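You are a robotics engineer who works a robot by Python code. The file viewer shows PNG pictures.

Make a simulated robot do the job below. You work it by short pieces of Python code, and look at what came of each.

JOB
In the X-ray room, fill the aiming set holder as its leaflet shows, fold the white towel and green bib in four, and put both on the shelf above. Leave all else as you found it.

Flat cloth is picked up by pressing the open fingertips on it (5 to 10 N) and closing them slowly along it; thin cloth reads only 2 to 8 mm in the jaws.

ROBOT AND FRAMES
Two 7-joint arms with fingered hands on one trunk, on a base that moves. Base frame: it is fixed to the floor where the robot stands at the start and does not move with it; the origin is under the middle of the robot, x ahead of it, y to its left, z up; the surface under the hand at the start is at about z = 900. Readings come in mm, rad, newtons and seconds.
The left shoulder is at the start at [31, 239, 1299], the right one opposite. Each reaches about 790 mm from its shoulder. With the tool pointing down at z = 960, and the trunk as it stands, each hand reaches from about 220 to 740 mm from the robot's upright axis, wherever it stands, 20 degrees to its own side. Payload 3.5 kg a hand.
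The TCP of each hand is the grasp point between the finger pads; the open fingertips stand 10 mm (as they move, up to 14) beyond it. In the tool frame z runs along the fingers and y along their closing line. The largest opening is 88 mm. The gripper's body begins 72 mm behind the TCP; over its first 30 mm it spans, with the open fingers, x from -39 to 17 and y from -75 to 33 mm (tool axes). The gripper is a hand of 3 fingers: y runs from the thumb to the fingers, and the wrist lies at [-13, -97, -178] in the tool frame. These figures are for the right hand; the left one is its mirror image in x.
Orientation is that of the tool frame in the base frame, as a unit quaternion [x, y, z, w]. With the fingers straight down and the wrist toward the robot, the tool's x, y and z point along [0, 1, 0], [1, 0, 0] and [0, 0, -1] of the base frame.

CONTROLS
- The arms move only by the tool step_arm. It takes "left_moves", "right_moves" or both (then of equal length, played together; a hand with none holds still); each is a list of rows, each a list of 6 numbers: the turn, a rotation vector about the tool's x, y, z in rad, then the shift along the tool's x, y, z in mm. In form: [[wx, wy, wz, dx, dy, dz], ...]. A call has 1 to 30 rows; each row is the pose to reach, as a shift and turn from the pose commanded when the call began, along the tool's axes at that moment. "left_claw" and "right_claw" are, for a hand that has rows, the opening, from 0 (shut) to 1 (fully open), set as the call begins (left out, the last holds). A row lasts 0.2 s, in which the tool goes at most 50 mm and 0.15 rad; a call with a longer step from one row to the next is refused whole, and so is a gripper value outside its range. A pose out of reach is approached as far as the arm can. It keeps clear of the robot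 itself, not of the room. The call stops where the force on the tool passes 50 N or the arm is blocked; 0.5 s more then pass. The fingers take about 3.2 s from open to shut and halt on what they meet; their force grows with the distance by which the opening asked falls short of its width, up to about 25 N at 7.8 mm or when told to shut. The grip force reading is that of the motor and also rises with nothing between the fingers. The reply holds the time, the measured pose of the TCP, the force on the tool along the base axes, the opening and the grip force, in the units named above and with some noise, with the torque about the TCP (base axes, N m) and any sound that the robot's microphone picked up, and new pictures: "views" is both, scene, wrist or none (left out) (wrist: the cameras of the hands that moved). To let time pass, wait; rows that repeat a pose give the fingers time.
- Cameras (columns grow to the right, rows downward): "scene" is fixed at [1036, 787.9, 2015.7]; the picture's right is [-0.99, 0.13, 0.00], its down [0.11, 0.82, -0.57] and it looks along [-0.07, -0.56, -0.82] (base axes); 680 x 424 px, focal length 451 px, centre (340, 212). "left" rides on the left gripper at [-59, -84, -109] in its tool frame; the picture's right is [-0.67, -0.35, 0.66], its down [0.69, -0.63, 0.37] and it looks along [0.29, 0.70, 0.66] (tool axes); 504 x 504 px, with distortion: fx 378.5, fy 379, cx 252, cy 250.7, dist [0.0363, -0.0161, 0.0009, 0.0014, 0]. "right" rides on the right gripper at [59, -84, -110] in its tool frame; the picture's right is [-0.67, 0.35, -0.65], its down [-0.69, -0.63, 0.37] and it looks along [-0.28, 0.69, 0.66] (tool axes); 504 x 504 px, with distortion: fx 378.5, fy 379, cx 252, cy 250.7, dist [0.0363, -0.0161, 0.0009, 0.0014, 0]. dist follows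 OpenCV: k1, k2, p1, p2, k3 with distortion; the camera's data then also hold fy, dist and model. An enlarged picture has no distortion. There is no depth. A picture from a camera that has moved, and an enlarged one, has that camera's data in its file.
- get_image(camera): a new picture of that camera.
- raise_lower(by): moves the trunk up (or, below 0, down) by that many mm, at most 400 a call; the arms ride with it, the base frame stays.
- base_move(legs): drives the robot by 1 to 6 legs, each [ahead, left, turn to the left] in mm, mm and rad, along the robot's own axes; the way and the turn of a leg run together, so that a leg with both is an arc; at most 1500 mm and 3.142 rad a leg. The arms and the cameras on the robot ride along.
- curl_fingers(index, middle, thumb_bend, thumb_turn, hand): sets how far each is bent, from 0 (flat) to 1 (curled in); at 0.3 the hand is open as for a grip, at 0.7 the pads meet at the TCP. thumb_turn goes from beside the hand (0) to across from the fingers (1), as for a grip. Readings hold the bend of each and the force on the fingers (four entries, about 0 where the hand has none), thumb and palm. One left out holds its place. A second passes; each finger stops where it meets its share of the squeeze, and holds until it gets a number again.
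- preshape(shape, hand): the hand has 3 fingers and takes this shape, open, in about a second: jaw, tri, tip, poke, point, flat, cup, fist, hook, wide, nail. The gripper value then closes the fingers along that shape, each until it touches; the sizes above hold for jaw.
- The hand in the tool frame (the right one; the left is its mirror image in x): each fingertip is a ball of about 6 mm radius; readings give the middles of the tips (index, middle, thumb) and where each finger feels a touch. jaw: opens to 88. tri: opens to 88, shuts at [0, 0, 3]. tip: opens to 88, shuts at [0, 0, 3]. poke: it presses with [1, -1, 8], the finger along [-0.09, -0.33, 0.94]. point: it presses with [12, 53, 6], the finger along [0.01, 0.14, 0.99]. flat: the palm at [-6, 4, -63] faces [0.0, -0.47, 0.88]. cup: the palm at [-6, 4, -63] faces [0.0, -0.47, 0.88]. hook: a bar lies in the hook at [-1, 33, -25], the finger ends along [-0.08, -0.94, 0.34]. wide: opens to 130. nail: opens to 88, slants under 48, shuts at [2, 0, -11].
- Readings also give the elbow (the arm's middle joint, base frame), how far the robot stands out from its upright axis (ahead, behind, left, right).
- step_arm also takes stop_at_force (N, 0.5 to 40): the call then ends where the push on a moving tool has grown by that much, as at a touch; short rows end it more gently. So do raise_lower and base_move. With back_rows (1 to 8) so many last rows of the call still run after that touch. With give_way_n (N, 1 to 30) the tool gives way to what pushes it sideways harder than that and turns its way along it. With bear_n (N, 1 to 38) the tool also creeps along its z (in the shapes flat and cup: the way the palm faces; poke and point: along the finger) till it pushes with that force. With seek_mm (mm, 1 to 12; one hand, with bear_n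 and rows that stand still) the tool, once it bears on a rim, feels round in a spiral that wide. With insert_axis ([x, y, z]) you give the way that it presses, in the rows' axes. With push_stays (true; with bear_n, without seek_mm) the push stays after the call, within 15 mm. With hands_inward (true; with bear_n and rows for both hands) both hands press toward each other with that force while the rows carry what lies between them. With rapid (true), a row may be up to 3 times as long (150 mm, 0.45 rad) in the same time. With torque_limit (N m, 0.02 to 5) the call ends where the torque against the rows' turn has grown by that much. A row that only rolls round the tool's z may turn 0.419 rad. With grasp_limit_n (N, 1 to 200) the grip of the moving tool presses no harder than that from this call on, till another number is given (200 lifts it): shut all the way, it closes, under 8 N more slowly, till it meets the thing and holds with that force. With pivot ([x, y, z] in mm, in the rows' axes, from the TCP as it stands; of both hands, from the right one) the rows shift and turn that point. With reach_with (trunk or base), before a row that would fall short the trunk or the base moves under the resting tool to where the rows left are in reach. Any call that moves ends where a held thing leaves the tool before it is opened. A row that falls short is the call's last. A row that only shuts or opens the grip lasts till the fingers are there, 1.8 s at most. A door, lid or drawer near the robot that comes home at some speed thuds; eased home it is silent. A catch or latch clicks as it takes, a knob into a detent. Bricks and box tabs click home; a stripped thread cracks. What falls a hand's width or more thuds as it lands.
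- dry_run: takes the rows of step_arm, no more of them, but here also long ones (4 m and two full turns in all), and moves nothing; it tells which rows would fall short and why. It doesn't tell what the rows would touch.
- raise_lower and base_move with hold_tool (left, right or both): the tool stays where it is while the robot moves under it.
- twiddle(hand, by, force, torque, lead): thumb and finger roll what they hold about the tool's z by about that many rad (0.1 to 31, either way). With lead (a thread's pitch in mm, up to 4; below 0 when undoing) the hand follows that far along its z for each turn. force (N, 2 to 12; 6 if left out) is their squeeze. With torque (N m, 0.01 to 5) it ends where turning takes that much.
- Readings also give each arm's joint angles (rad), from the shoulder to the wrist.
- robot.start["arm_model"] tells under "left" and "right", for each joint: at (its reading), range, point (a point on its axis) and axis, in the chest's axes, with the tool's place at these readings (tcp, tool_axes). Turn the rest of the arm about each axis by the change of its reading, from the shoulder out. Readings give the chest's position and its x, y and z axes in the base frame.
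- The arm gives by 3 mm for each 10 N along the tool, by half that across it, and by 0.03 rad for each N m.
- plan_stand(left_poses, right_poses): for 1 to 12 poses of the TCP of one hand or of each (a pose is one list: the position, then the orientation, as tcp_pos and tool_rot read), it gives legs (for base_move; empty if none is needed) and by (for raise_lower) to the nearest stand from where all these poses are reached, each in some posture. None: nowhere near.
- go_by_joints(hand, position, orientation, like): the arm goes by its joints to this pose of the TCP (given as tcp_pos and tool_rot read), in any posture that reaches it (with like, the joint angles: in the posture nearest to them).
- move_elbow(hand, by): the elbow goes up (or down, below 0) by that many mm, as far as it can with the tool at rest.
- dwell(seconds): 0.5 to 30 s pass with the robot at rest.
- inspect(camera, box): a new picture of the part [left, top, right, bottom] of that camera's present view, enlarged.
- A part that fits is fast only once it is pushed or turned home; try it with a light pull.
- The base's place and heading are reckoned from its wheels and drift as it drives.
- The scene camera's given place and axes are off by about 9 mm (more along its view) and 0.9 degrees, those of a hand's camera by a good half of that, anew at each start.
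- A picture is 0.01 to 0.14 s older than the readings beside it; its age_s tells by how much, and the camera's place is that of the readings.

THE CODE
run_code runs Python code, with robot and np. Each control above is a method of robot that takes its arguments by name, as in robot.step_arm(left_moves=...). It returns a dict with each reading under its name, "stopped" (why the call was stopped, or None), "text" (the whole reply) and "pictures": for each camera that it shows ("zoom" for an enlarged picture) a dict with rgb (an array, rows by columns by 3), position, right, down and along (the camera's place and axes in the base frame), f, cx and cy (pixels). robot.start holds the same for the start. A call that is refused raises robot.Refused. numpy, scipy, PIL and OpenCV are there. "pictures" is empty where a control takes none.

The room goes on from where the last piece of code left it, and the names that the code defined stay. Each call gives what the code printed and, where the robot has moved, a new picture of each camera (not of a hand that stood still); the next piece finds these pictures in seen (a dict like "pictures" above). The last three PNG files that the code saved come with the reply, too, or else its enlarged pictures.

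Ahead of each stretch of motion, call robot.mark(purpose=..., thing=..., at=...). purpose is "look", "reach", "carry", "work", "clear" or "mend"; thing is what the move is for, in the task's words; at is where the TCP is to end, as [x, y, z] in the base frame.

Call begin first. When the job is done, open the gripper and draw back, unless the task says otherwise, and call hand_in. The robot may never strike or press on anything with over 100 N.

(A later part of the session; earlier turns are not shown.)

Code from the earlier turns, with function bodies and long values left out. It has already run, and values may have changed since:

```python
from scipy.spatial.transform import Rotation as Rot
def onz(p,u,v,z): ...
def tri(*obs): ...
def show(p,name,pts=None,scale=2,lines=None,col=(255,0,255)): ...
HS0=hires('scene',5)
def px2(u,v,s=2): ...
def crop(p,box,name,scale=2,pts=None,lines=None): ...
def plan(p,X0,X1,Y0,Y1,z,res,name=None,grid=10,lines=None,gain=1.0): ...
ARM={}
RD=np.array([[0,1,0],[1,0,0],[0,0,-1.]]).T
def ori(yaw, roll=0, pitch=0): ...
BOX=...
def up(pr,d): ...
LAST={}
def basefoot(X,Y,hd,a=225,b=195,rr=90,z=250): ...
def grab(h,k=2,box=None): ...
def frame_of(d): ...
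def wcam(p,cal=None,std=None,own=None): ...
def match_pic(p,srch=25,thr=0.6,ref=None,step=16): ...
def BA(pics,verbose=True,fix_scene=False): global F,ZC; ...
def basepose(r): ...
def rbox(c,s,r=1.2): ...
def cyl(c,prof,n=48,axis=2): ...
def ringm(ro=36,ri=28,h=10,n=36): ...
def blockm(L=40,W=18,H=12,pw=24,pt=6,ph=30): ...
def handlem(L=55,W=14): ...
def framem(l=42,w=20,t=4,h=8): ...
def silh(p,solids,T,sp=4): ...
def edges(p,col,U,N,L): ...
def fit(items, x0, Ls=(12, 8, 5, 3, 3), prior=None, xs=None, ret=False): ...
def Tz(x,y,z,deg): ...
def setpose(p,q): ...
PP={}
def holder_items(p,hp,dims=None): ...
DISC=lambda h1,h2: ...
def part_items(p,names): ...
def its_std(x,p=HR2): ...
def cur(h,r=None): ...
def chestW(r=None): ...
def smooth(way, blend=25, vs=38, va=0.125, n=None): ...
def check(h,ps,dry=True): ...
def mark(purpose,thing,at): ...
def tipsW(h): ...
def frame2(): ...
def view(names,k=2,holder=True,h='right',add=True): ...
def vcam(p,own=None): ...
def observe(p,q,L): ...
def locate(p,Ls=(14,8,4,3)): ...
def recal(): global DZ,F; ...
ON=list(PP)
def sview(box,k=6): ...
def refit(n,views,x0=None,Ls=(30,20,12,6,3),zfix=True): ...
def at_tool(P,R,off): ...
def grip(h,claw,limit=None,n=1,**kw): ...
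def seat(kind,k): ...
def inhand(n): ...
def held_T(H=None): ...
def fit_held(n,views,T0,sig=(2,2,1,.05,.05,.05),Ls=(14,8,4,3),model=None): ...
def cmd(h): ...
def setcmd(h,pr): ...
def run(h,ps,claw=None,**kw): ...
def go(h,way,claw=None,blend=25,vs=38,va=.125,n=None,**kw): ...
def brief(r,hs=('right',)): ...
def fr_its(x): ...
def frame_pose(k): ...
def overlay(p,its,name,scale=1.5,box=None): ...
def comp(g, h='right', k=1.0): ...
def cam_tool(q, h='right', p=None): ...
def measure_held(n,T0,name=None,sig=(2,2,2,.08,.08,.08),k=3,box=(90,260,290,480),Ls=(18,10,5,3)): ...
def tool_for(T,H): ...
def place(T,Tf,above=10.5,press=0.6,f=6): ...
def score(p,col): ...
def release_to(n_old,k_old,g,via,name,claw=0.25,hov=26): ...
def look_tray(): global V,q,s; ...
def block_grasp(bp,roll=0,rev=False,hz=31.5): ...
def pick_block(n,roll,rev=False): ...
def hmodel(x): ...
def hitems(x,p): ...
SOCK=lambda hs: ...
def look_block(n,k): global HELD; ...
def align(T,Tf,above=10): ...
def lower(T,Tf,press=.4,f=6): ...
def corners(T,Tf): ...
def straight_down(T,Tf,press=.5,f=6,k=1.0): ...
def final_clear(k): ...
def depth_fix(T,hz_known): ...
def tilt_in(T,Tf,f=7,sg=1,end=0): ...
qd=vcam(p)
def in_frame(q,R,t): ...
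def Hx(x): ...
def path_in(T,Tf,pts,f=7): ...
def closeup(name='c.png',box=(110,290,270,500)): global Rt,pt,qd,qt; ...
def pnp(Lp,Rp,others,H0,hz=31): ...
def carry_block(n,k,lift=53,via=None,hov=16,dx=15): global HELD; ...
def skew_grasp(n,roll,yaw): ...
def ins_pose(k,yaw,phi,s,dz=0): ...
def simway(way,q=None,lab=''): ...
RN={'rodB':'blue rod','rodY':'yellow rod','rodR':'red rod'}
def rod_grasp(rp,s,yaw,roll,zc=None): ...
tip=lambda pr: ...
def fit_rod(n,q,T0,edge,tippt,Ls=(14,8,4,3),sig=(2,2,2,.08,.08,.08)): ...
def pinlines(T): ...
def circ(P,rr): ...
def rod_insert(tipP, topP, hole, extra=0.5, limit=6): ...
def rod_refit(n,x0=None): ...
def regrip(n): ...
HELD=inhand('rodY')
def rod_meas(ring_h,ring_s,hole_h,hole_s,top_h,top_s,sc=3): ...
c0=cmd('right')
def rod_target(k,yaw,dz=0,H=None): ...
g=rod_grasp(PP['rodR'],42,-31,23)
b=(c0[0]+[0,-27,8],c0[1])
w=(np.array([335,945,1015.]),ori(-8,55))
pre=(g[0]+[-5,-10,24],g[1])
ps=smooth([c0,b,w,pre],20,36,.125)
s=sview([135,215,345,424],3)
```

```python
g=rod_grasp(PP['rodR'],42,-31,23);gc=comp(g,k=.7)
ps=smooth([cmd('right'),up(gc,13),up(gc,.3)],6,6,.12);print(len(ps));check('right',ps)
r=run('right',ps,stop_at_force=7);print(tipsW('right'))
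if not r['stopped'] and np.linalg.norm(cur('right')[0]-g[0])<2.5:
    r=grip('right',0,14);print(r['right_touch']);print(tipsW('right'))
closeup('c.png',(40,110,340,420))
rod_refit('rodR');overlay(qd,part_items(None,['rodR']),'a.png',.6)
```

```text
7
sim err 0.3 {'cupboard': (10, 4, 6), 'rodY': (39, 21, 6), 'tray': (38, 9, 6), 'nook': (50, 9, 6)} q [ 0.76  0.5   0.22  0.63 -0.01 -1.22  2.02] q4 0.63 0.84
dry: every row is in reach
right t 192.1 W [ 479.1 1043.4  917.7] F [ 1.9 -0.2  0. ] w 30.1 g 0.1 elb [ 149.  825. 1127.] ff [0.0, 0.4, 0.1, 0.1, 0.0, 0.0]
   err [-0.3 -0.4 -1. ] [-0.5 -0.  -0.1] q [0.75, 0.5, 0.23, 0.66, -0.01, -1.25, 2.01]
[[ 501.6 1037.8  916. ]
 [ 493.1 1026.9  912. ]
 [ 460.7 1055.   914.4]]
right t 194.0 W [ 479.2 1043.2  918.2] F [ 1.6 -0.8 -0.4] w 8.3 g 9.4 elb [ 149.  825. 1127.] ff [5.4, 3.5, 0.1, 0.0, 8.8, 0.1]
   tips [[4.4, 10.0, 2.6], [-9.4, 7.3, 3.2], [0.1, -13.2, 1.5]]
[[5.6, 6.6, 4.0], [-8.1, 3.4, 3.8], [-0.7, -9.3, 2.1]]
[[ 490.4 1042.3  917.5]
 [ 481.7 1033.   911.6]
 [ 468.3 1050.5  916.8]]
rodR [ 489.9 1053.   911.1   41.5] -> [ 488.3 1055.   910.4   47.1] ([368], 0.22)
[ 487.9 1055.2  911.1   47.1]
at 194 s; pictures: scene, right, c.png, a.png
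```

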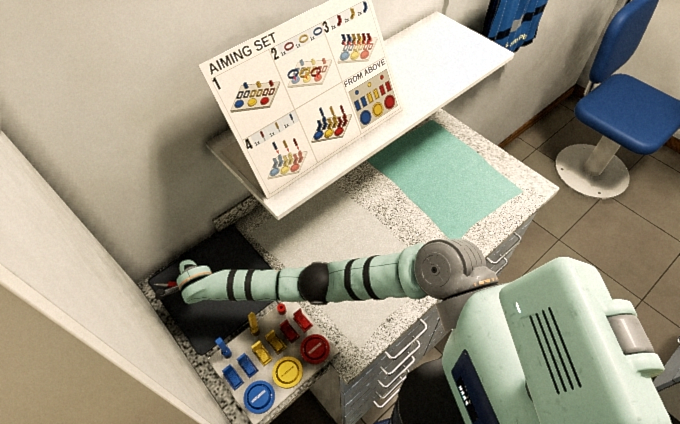

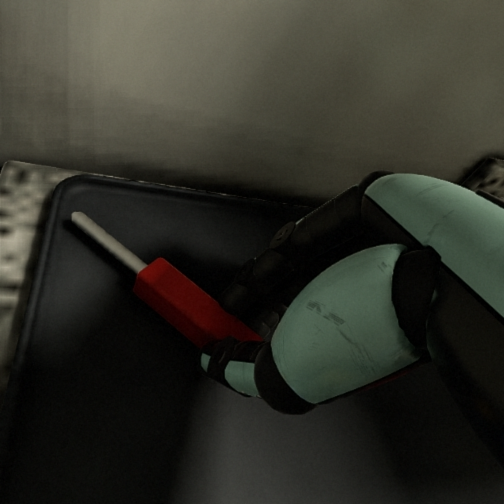

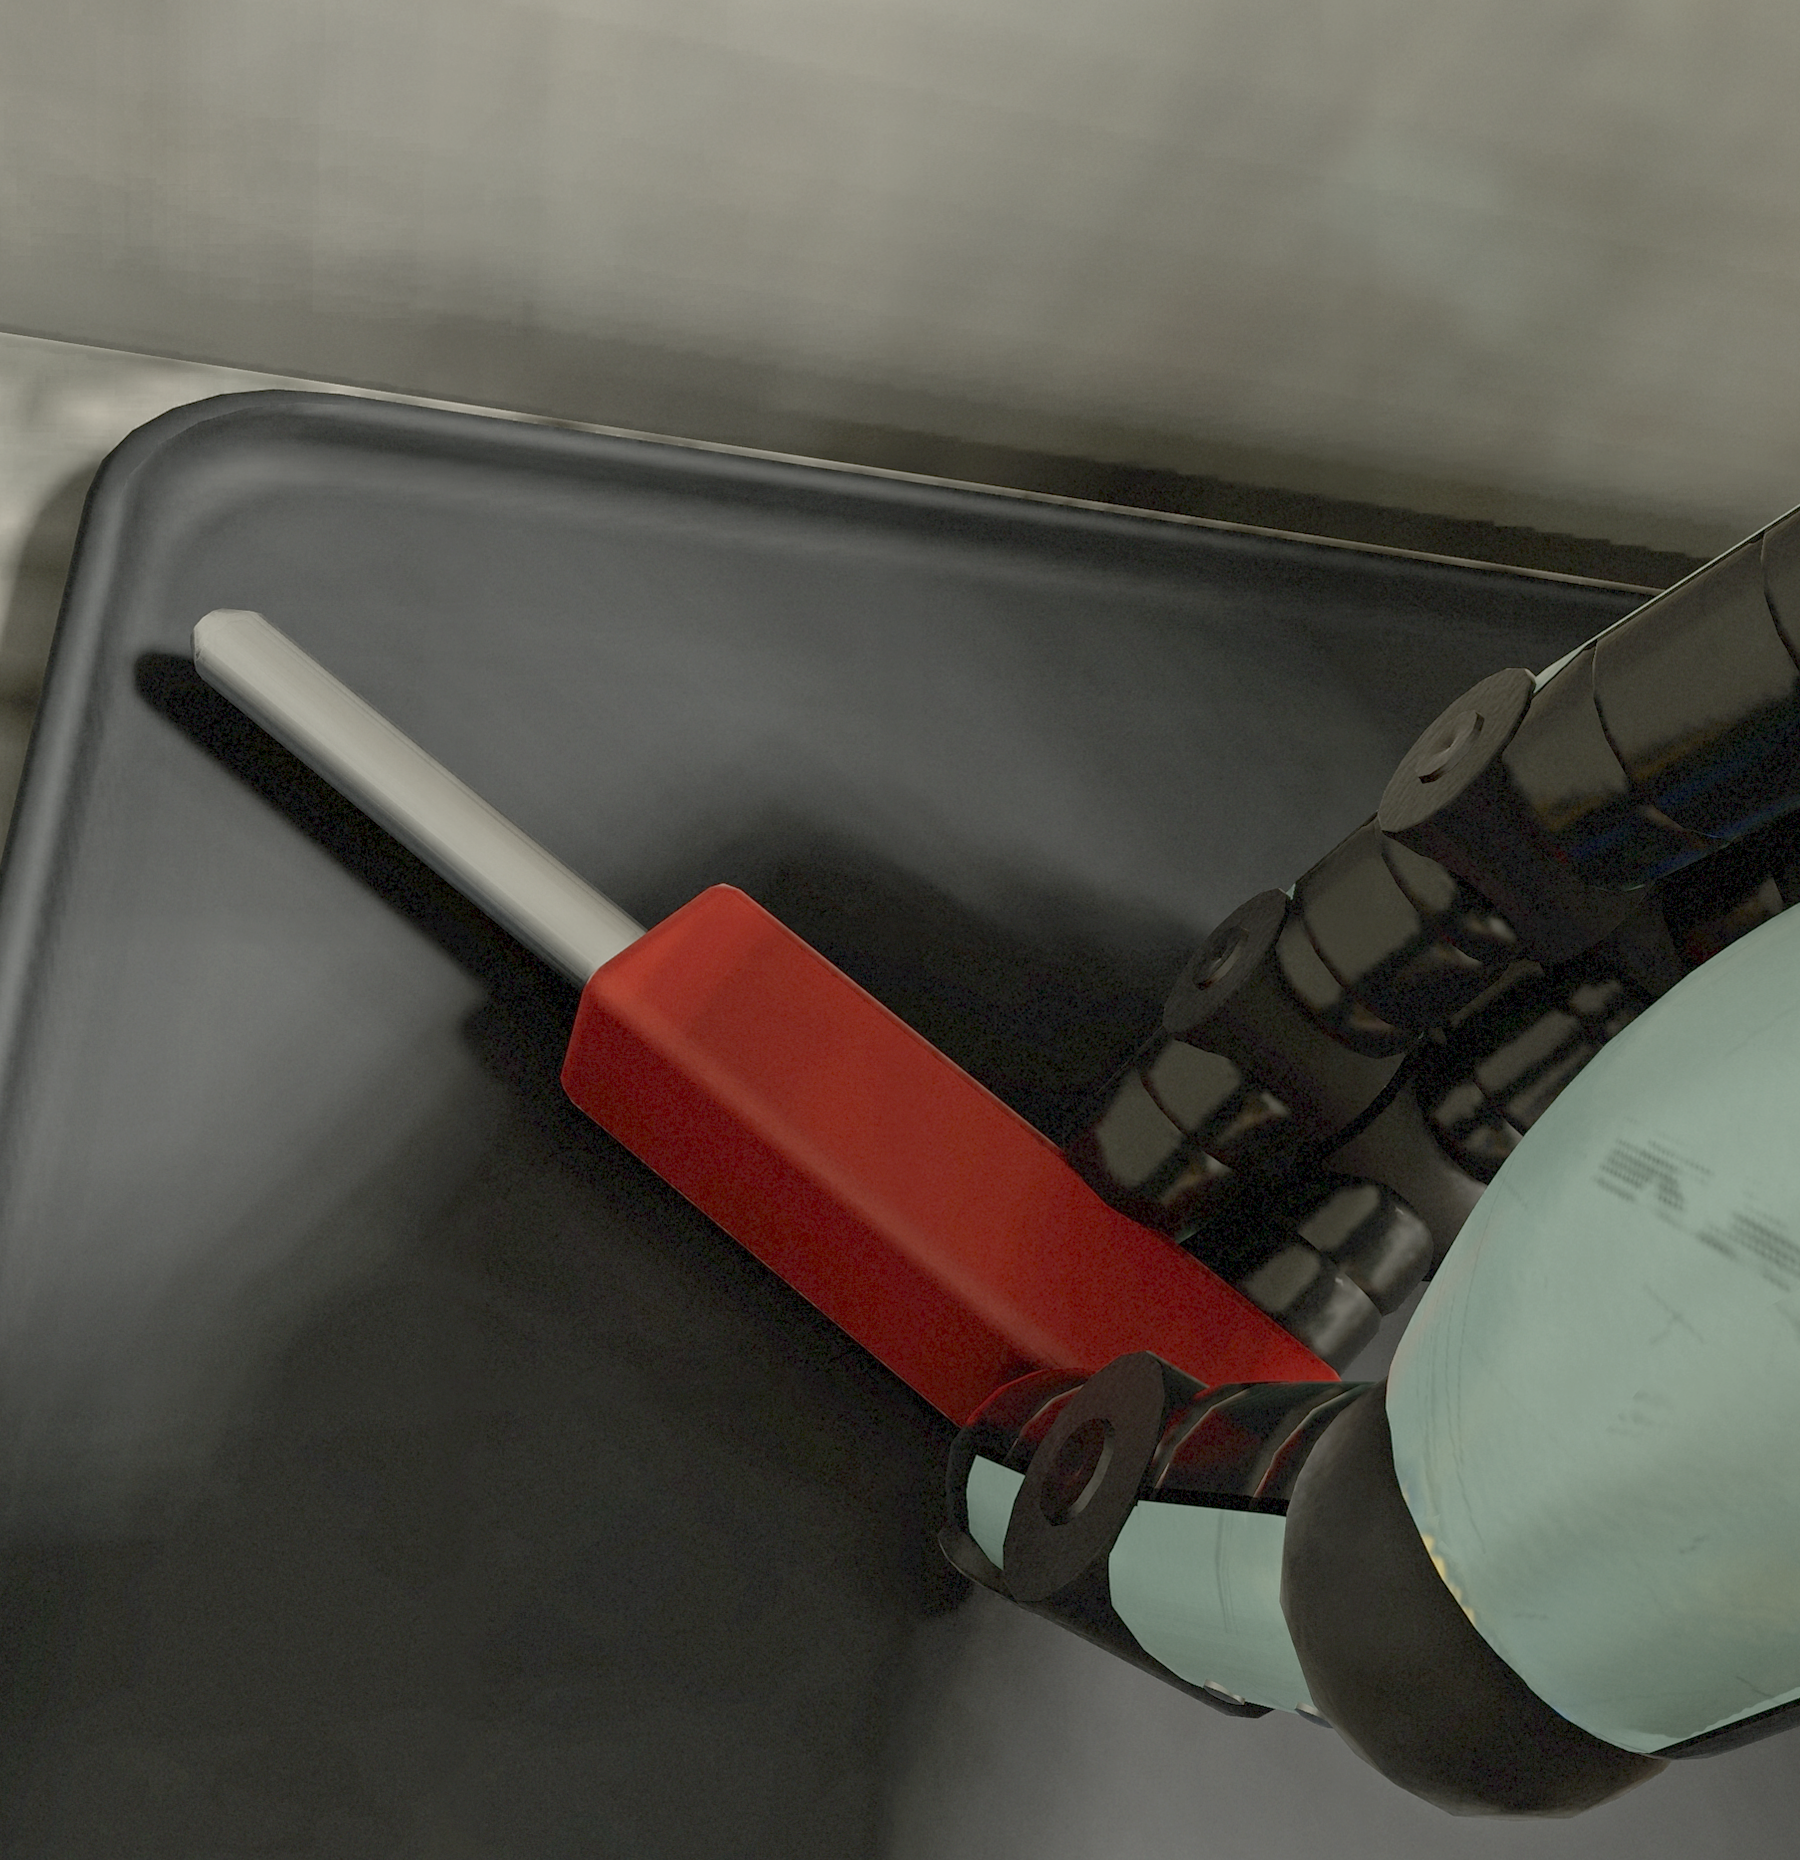

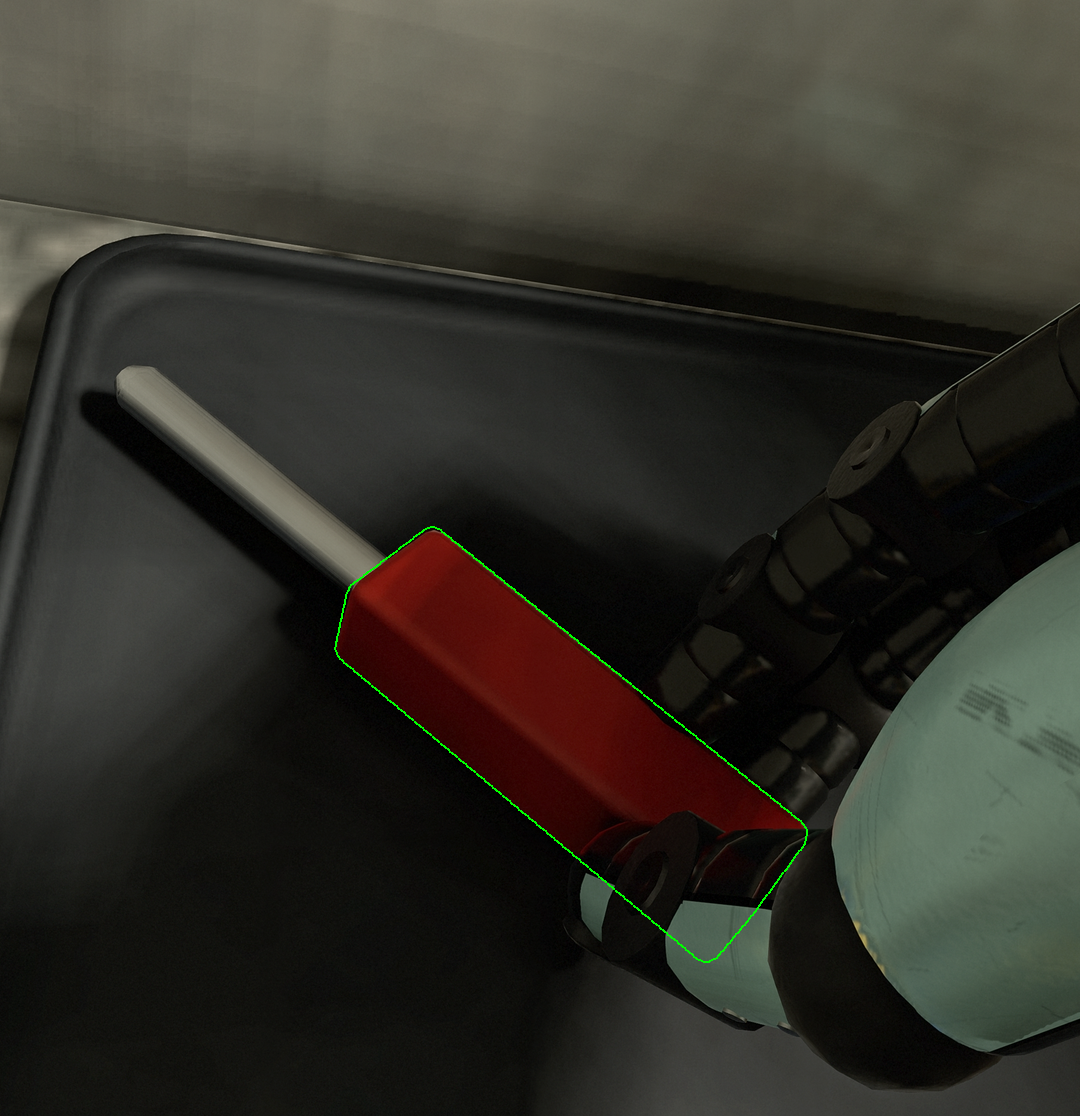

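```python
HELD=inhand('rodR');c0=cmd('right')
for yaw in (270,255):
    I=rod_target(2,yaw);hv=up(I,38);print(I[0],Rot.from_matrix(I[1]@RD.T).as_euler('ZXY',degrees=True))
    way=[c0,(c0[0]+[-12,-18,22],c0[1]),(np.array([400,950,975.]),ori(15,0)),(np.array([325,890,1022.]),ori(62,-45)),hv]
    ps=smooth(way,30,36,.125);print(len(ps));m=check('right',ps)
    print(np.array([tip(p_) for p_ in ps]).round().T)
    check('right',ps[::2]+[hv,up(I,15),I])
```

```text
[234.5 892.3 994. ] [116.3 -64.5  28.4]
24
sim err 0.3 {'cupboard': (17, 4, 0), 'nook': (58, 9, 0), 'tray': (46, 9, 0), 'rodY': (39, 21, 0), 'shelf': (44, 3, 11)} q [-0.17  1.04 -0.37  2.43  0.21 -1.66  0.41] q4 0.77 2.43
dry: every row is in reach
[[ 529.  511.  494.  477.  460.  442.  425.  408.  393.  379.  367.  357.  347.  338.  330.  322.  313.  304.  293.  281.  268.  257.  245.  242.]
 [1099. 1084. 1078. 1071. 1063. 1053. 1043. 1032. 1021. 1009.  998.  986.  975.  962.  950.  937.  926.  916.  909.  904.  899.  895.  892.  890.]
 [ 921.  935.  935.  936.  936.  936.  936.  937.  937.  937.  937.  937.  937.  938.  939.  941.  942.  943.  944.  945.  946.  947.  949.  950.]]
sim err 0.2 {'cupboard': (17, 4, 0), 'nook': (58, 9, 0), 'tray': (46, 9, 0), 'rodY': (39, 21, 0), 'shelf': (44, 3, 5), 'plates': (52, 5, 14)} q [-0.18  0.99 -0.44  2.33  0.07 -1.56  0.43] q4 0.77 2.43
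dry: every row is in reach
[235.2 894.1 994. ] [101.3 -64.5  28.4]
23
sim err 0.3 {'cupboard': (17, 4, 0), 'nook': (58, 9, 0), 'tray': (46, 9, 0), 'rodY': (39, 21, 0), 'shelf': (44, 3, 11)} q [-0.03  0.82 -0.39  2.36  0.29 -2.06  0.52] q4 0.77 2.36
dry: every row is in reach
[[ 529.  511.  495.  478.  461.  444.  427.  410.  395.  381.  370.  359.  349.  340.  332.  324.  316.  306.  294.  278.  262.  247.  242.]
 [1099. 1084. 1078. 1071. 1063. 1054. 1044. 1034. 1022. 1011. 1000.  989.  977.  966.  953.  941.  929.  918.  909.  903.  897.  892.  890.]
 [ 920.  934.  935.  936.  936.  936.  936.  937.  937.  937.  937.  937.  937.  938.  939.  940.  942.  943.  944.  945.  947.  949.  950.]]
sim err 0.1 {'cupboard': (17, 4, 0), 'nook': (58, 9, 0), 'tray': (46, 9, 0), 'rodY': (39, 21, 0), 'shelf': (45, 3, 6), 'plates': (50, 5, 14)} q [-0.05  0.82 -0.47  2.26  0.18 -1.95  0.57] q4 0.77 2.36
dry: every row is in reach
at 194 s; pictures: scene
```

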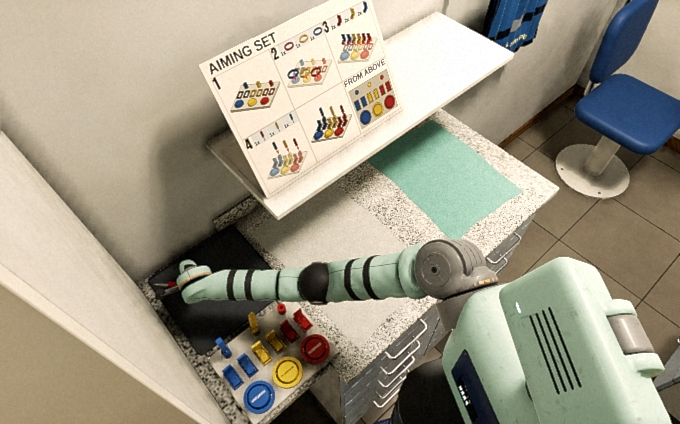

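```python
I=rod_target(2,270);hv=up(I,37)
way=[c0,(c0[0]+[-12,-18,22],c0[1]),(np.array([400,950,975.]),ori(15,0)),(np.array([325,890,1024.]),ori(62,-45)),hv]
ps=smooth(way,30,34,.125)
mark('carry',RN['rodR'],I[0])
r=run('right',ps);print(r['right_touch'])
closeup('c.png',(20,120,300,420))
s=sview([250,255,315,325],6);show(s,'b.png',scale=3,lines=pinlines(held_T())+[circ(seat('sock',2),4)])
```

```text
right t 199.1 W [ 233.5  892.7 1031.7] F [ 3.2  2.6 -0.5] w 9.4 g 9.5 elb [ 166.  541. 1133.] ff [4.8, 4.2, 0.0, 0.0, 9.0, 0.0]
   err [-1.   0.4  0.7] [-0.   0.1 -0.2] q [-0.16, 1.04, -0.38, 2.44, 0.22, -1.68, 0.42]
[[6.2, 6.3, 3.0], [-8.9, 3.0, 2.9], [-0.6, -8.8, 1.2]]
at 199 s; pictures: scene, right, c.png, b.png
```

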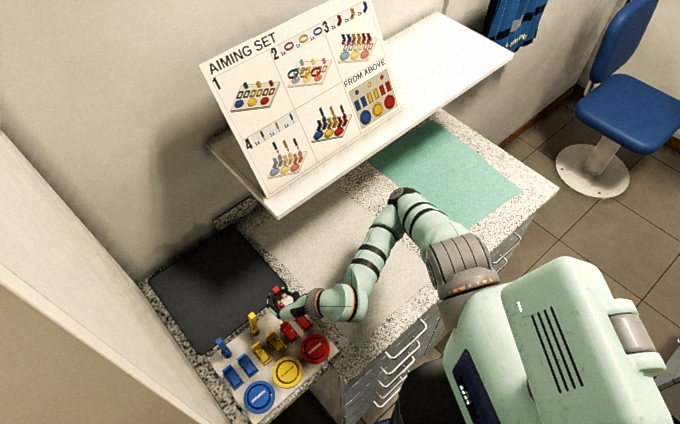

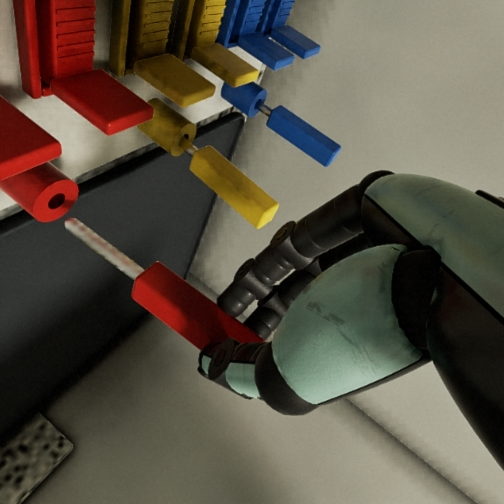

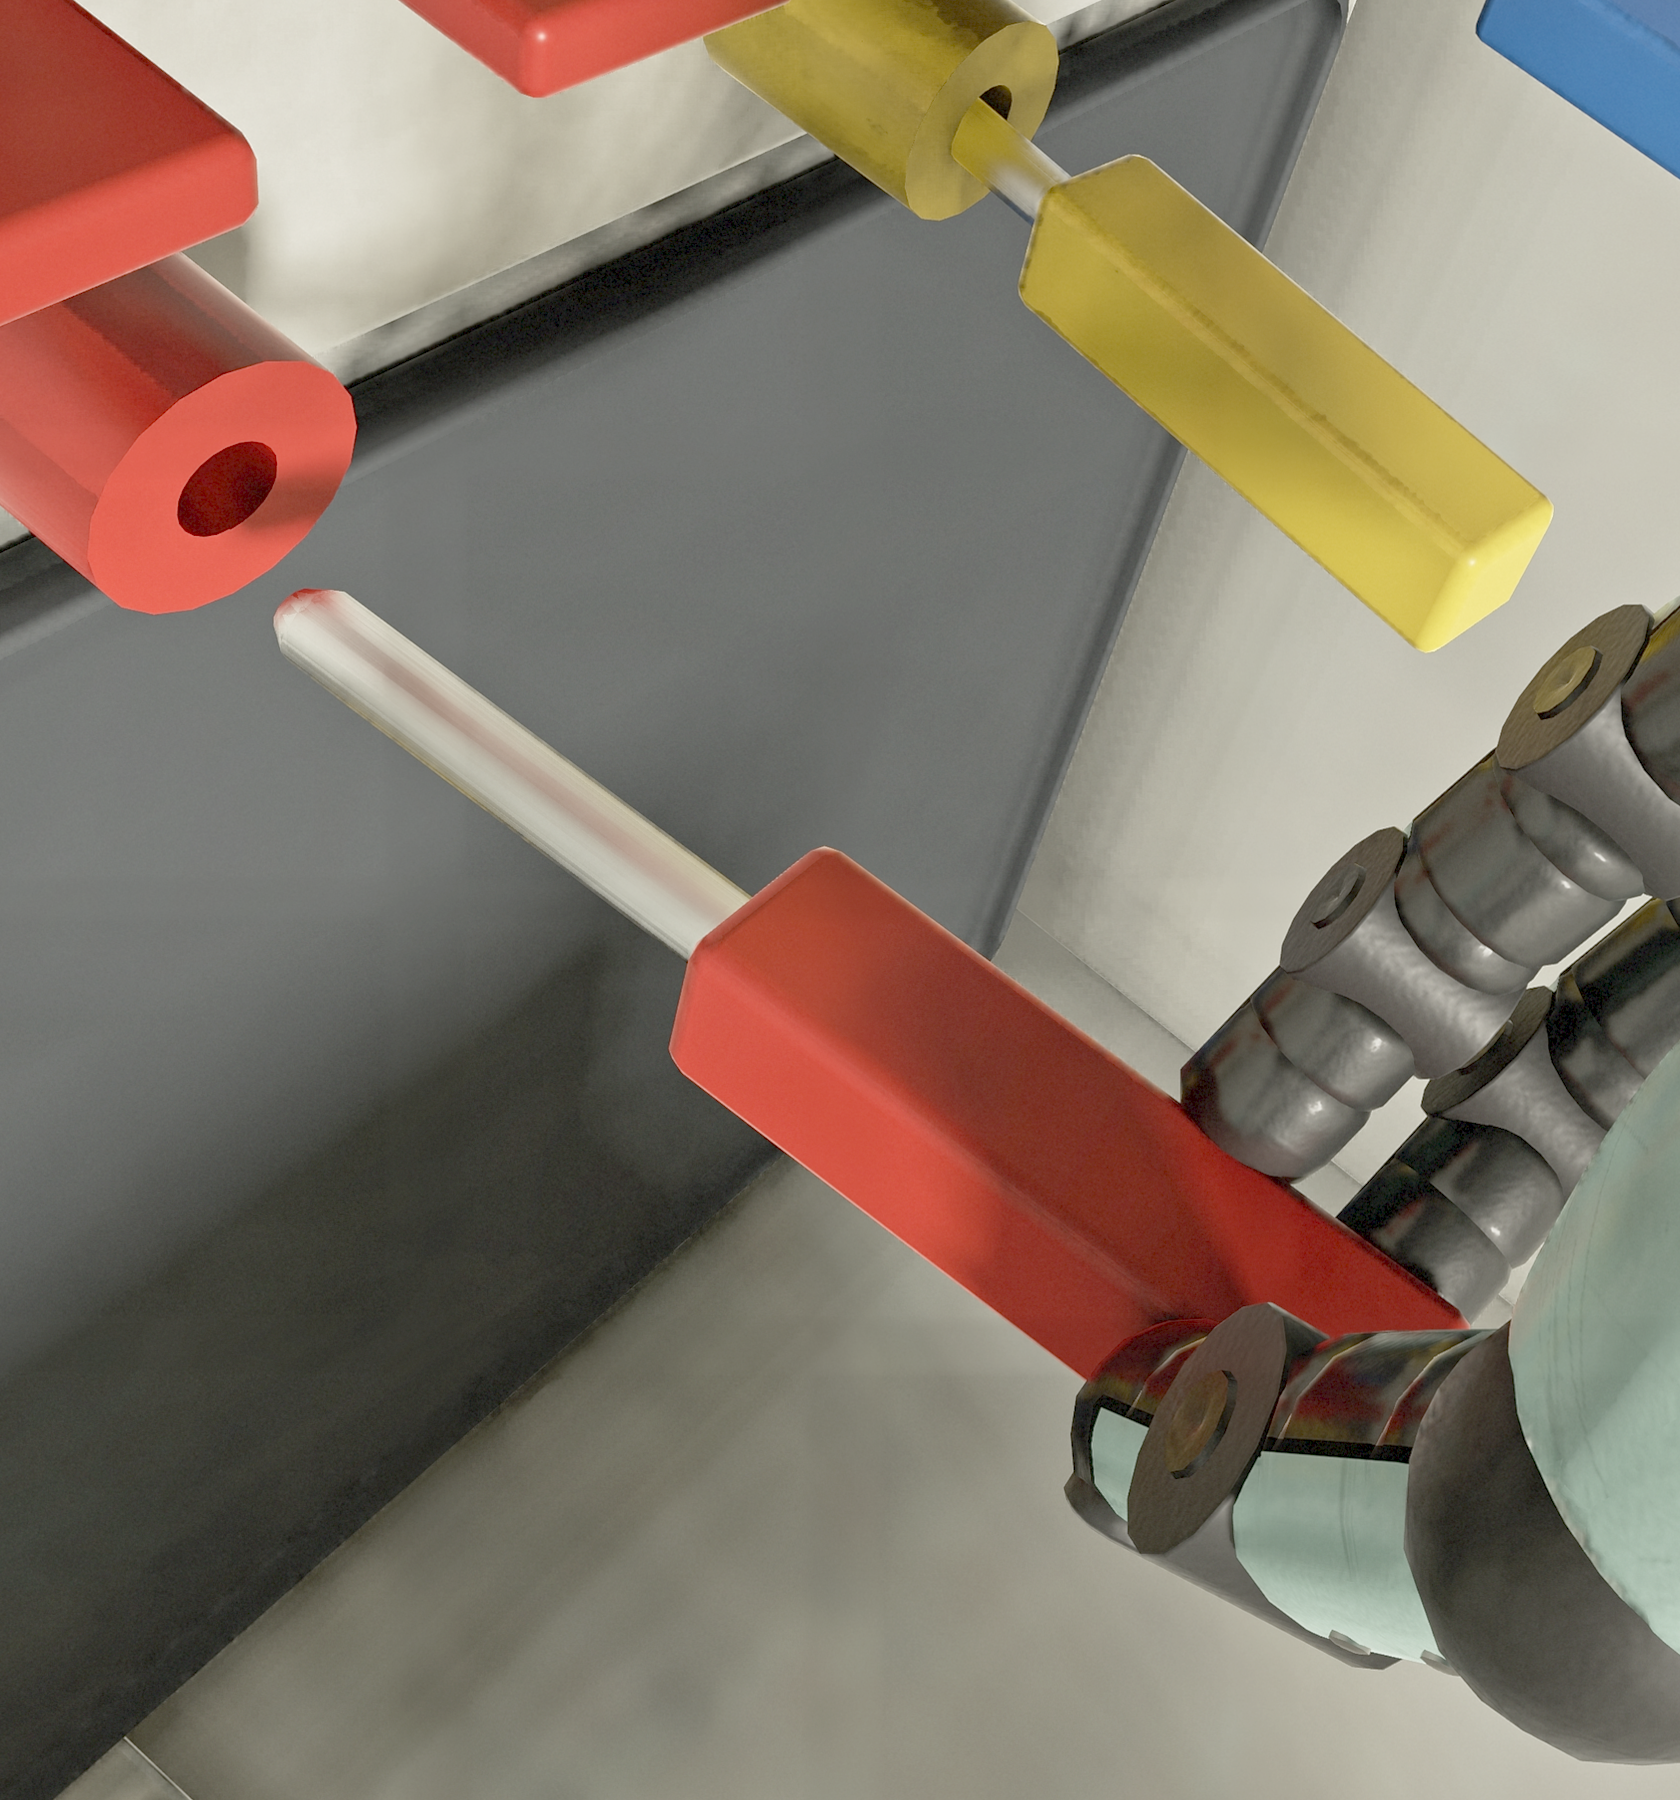

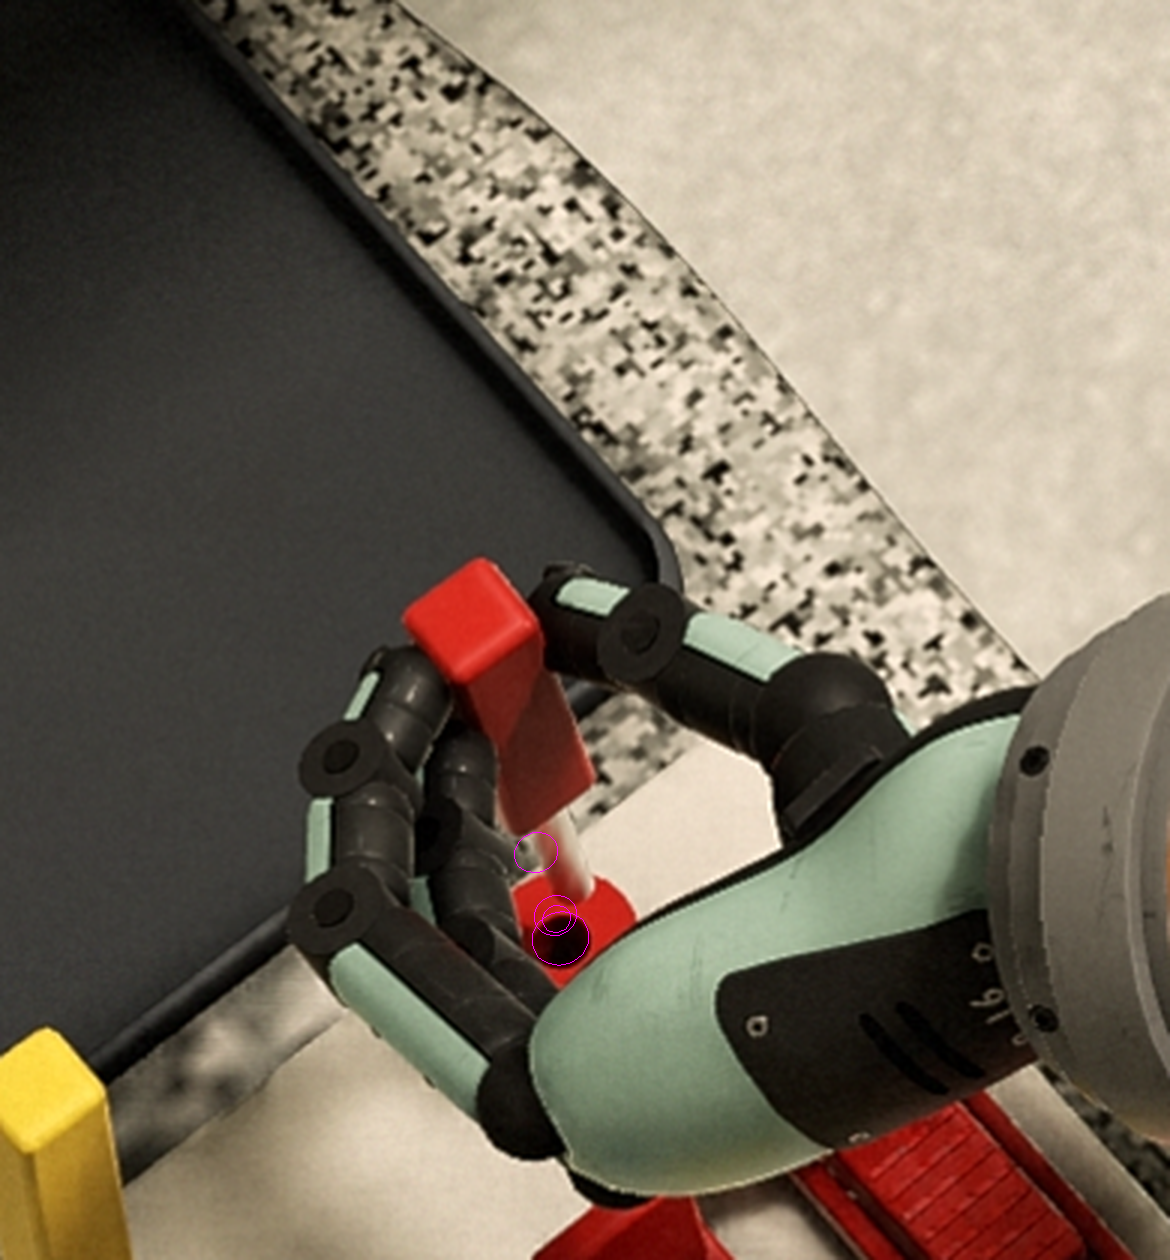

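```python
Pt,e1=tri((qd,315,621),(s,*px2(574,882,3)));Ph,e2=tri((qd,227,488),(s,*px2(560,940,3)));print(Pt,e1,Ph,e2,onz(qd,227,488,939.5),onz(s,*px2(560,940,3),939.5))
Pu=onz(s,*px2(472,616,3),Pt[2]+91.6);print(Pu,np.degrees((Pu-Pt)[:2]/91.6))
T=fit_rod('rodR',qd,held_T(),[(345,592),(750,898),(282,651),(690,960)],None,Ls=(25,14,8,4,3))
a=(Pu-Pt)/np.linalg.norm(Pu-Pt)
show(qd,'a.png',scale=.7,lines=[np.array([Pt,Pu])]+[circ(Ph,4)])
crop(s,[150,260,230,340],'b.png',10)
```

```text
[241.2 886.6 953. ] [0.5, 0.5] [241.6 890.8 939.3] [0.3, 0.3] [241.1 890.7 939.5] [241.8 890.7 939.5]
[ 240.8  889.6 1044.6] [-0.3  1.9]
rod shift [ 4.7  1.6 -0.6] rot [-1.4 -2.1 -7. ] n 360 med 0.34 pin res [ 1.8 -6.1  0.3 -6.7  2.3]
tip [247.47 890.58 948.97] axis tilt deg [ 1.9  -1.52]
at 199 s; pictures: a.png, b.png
```

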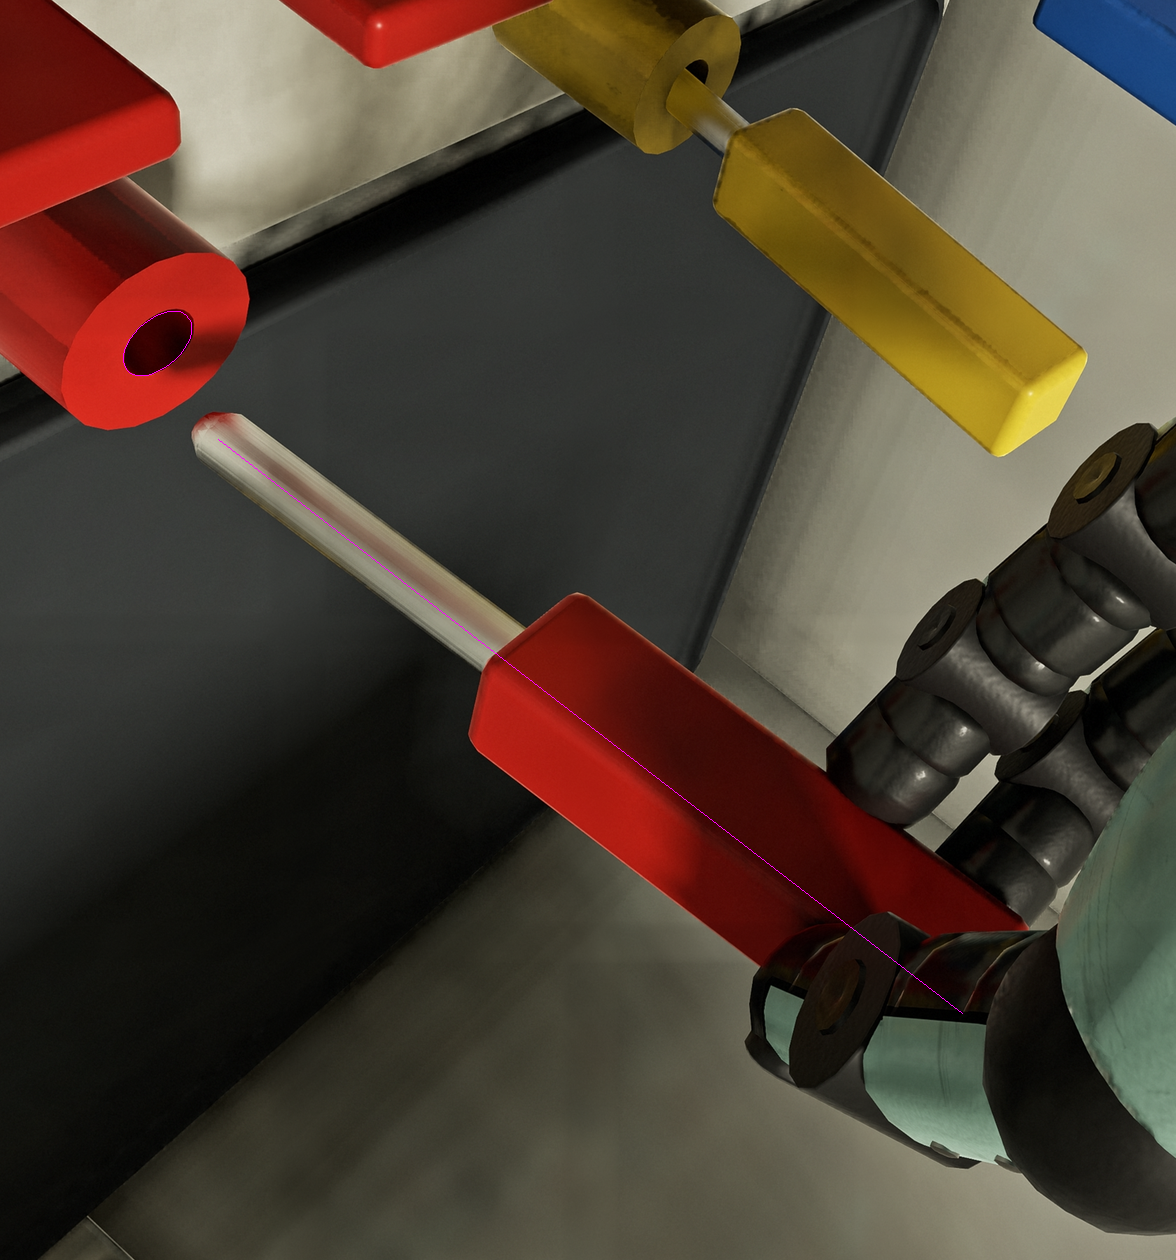

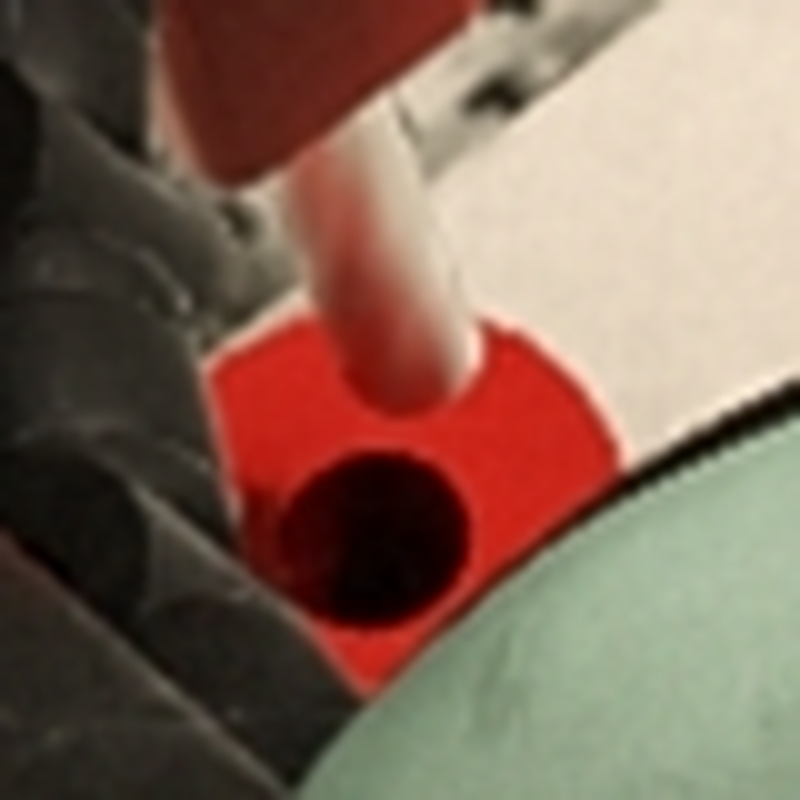

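```python
def rod_insert(tipP,topP,hole,extra=0.8,limit=6):
    a=np.array(topP)-tipP;a/=np.linalg.norm(a);Rc=Rot.from_rotvec(np.cross(a,[0,0,1.])).as_matrix()
    pc,Rm=cmd('right');P=np.array([hole[0],hole[1],0.])
    def pose_(z): return (P+[0,0,z]+Rc@(pc-tipP),Rc@Rm)
    zs=[948,944.5,941.5,938.5,934,929,924,919.5,915.5,913.5,911.8+extra]
    ps=[pose_(z) for z in zs];check('right',ps,False)
    r=run('right',ps,stop_at_force=limit);print(r['right_touch']);return r
r=rod_insert(np.array([241.3,886.6,951.0]),np.array([240.8,889.4,1044.6]),[241.7,891.1])
closeup('c.png',(60,160,300,400))
```

```text
sim err 0.1 {'plates': (51, 5, 10)} q [-0.17  1.02 -0.47  2.32  0.05 -1.55  0.48] q4 2.32 2.41
right t 201.8 W [234.3 895.1 993.6] F [2.6 1.7 3.3] w 9.5 g 12.2 elb [ 160.  542. 1125.] ff [6.4, 4.4, 0.0, 0.0, 10.1, 0.1]
   err [-1.   0.7  0.8] [-0.4 -0.  -0.4] q [-0.16, 1.02, -0.47, 2.33, 0.06, -1.57, 0.48]
[[4.6, 6.1, 3.3], [-7.6, 3.8, 3.5], [-2.2, -10.1, 2.0]]
at 202 s; pictures: scene, right, c.png
```

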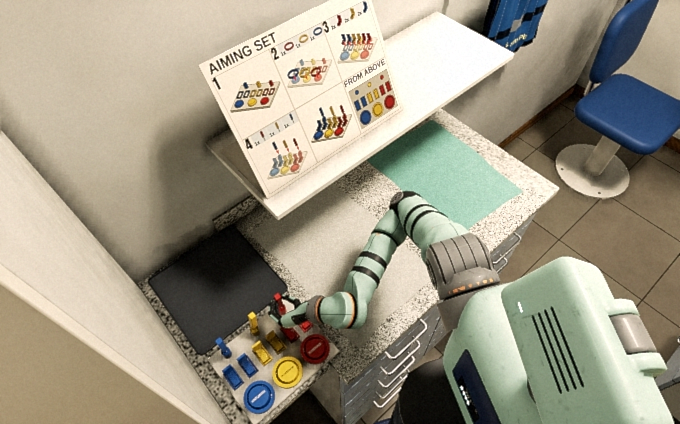

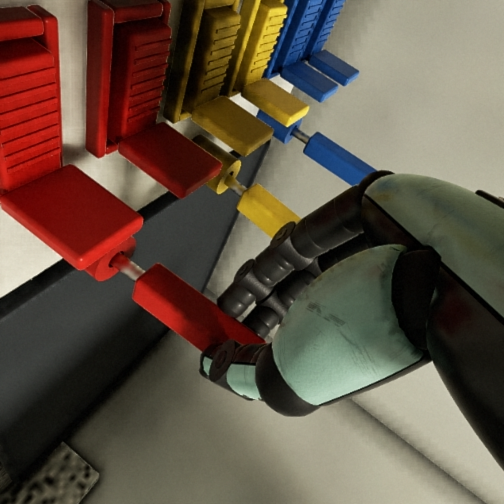

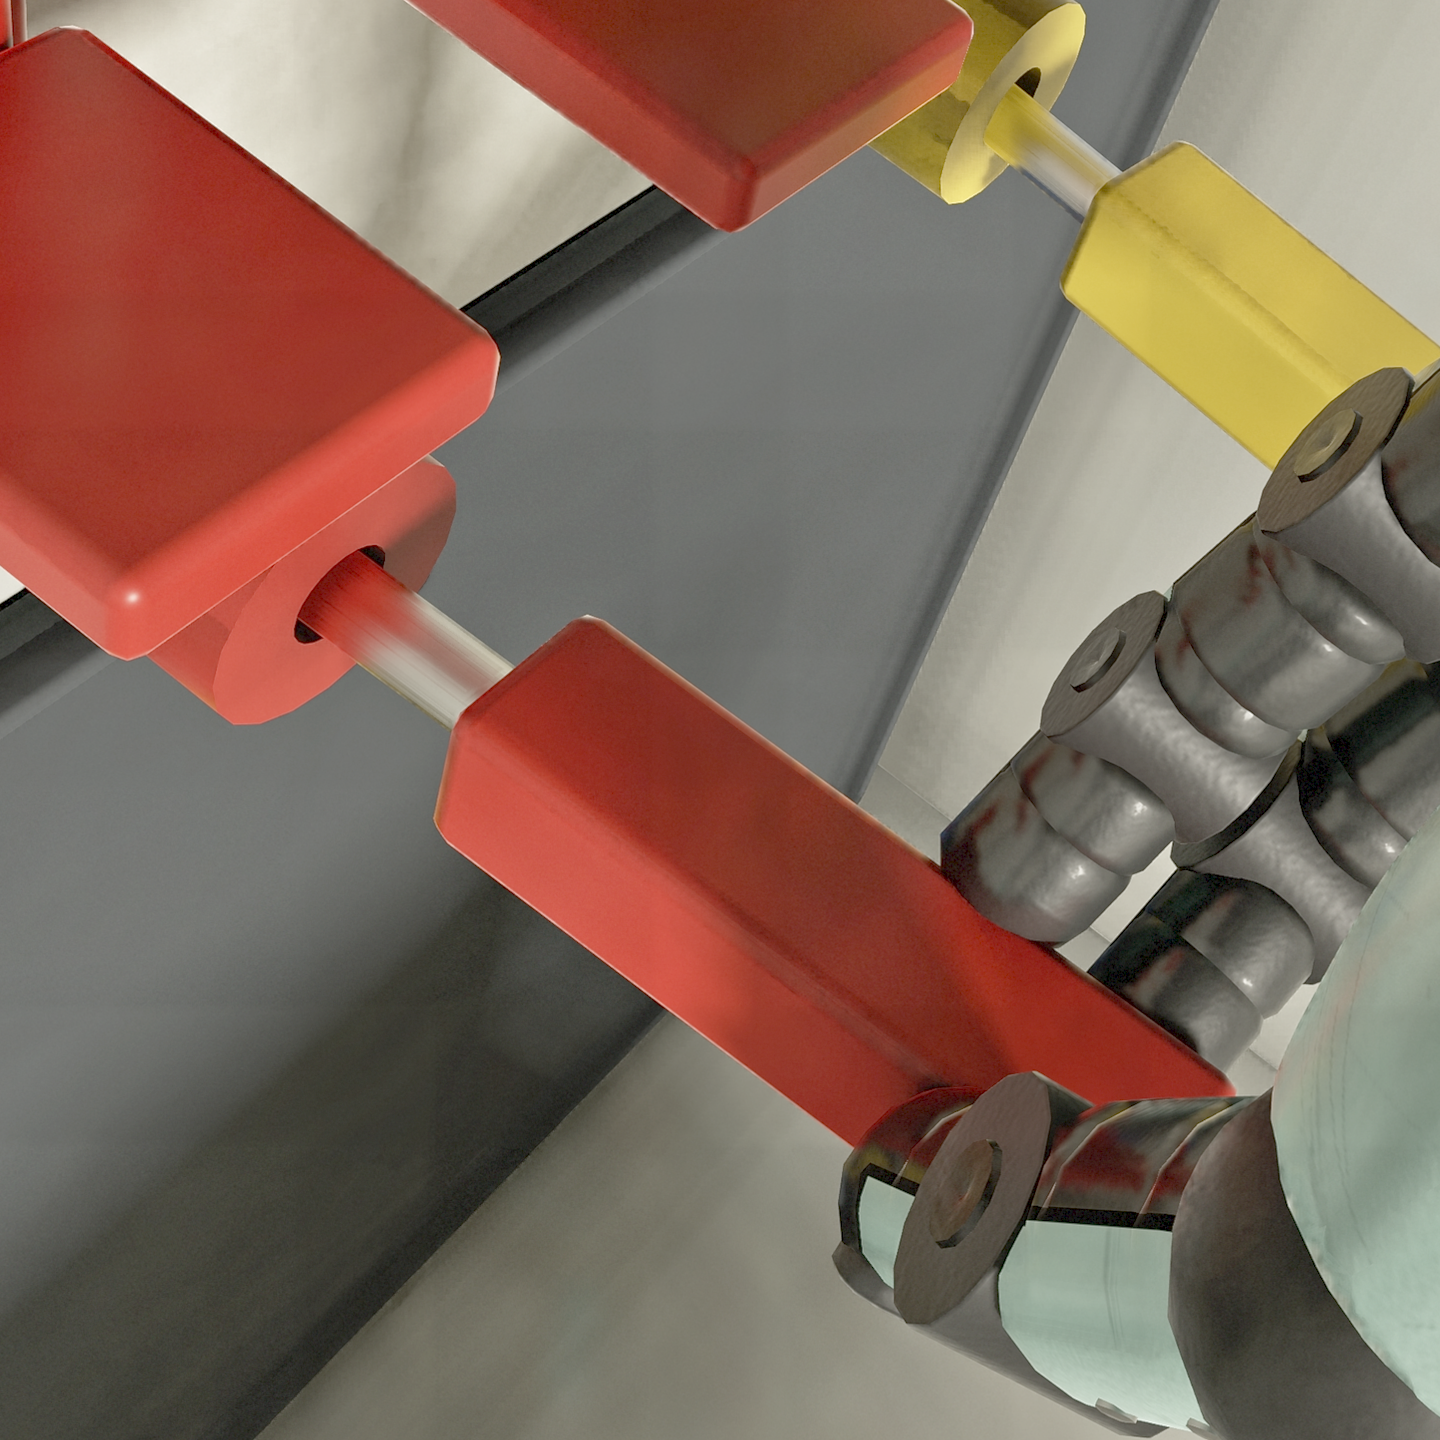

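```python
print(LAST['r']['text'])
S0=wcam(HS0)
plan(S0,-40,600,-40,900,902,0.7,'a.png',grid=50)
p=robot.get_image(camera='left')['pictures']['left'];show(p,'b.png',scale=1.5)
```

```text
t: 201.8
left_tcp_pos: [1123.2, 810.2, 1070.0]
left_tool_rot: [0.663, 0.749, 0.0, -0.001]
left_wrist_force: [0.8, 0.0, 0.3]
left_moment: [0.04, 0.14, -0.18]
left_width: 87.6
left_grip_force: 0.1
left_shape: jaw
left_bend: [0.3, 0.3, 0.3, 0.97]
left_finger forces: [0.0, 0.0, 0.0, 0.1, 0.0, 0.0]
left_fingertips: [[-4.9, 47.9, 2.5], [9.2, 50.1, 3.1], [-0.9, -50.5, 1.5]]
left_joint angles: [0.784, 0.602, -0.794, 2.267, 1.398, -2.433, 2.147]
left_elbow: [946.0, 1061.0, 1130.0]
right_tcp_pos: [1138.8, 311.1, 993.6]
right_tool_rot: [0.355, 0.753, -0.331, 0.445]
right_wrist_force: [2.8, -1.3, 3.3]
right_moment: [0.27, 0.23, -0.08]
right_width: 9.5
right_grip_force: 12.2
right_shape: jaw
right_bend: [0.68, 0.69, 0.63, 1.0]
right_finger forces: [6.4, 4.4, 0.0, 0.0, 10.1, 0.1]
right_fingertips: [[4.6, 9.2, 3.0], [-8.6, 6.4, 3.7], [-1.4, -13.5, 2.2]]
right_touch: [[4.6, 6.1, 3.3], [-7.6, 3.8, 3.5], [-2.2, -10.1, 2.0]]
right_joint angles: [-0.161, 1.019, -0.473, 2.332, 0.063, -1.574, 0.483]
right_elbow: [801.0, 183.0, 1125.0]
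right joints allow a turn about the tool's z of: [2.618, -4.014]
trunk travel left (down, up): [-368.0, 87.0]
robot x, y, heading: [742.1, 670.4, 0.126]
stands out: [460.0, 260.0, 430.0, 570.0]
chest position: [721.4, 667.0, 1293.6]
chest axes: [[0.9923, 0.1218, -0.0222], [-0.1219, 0.9925, 0.0004], [0.0221, 0.0023, 0.9998]]
stops so far: 1
at 202 s; pictures: a.png, b.png
```

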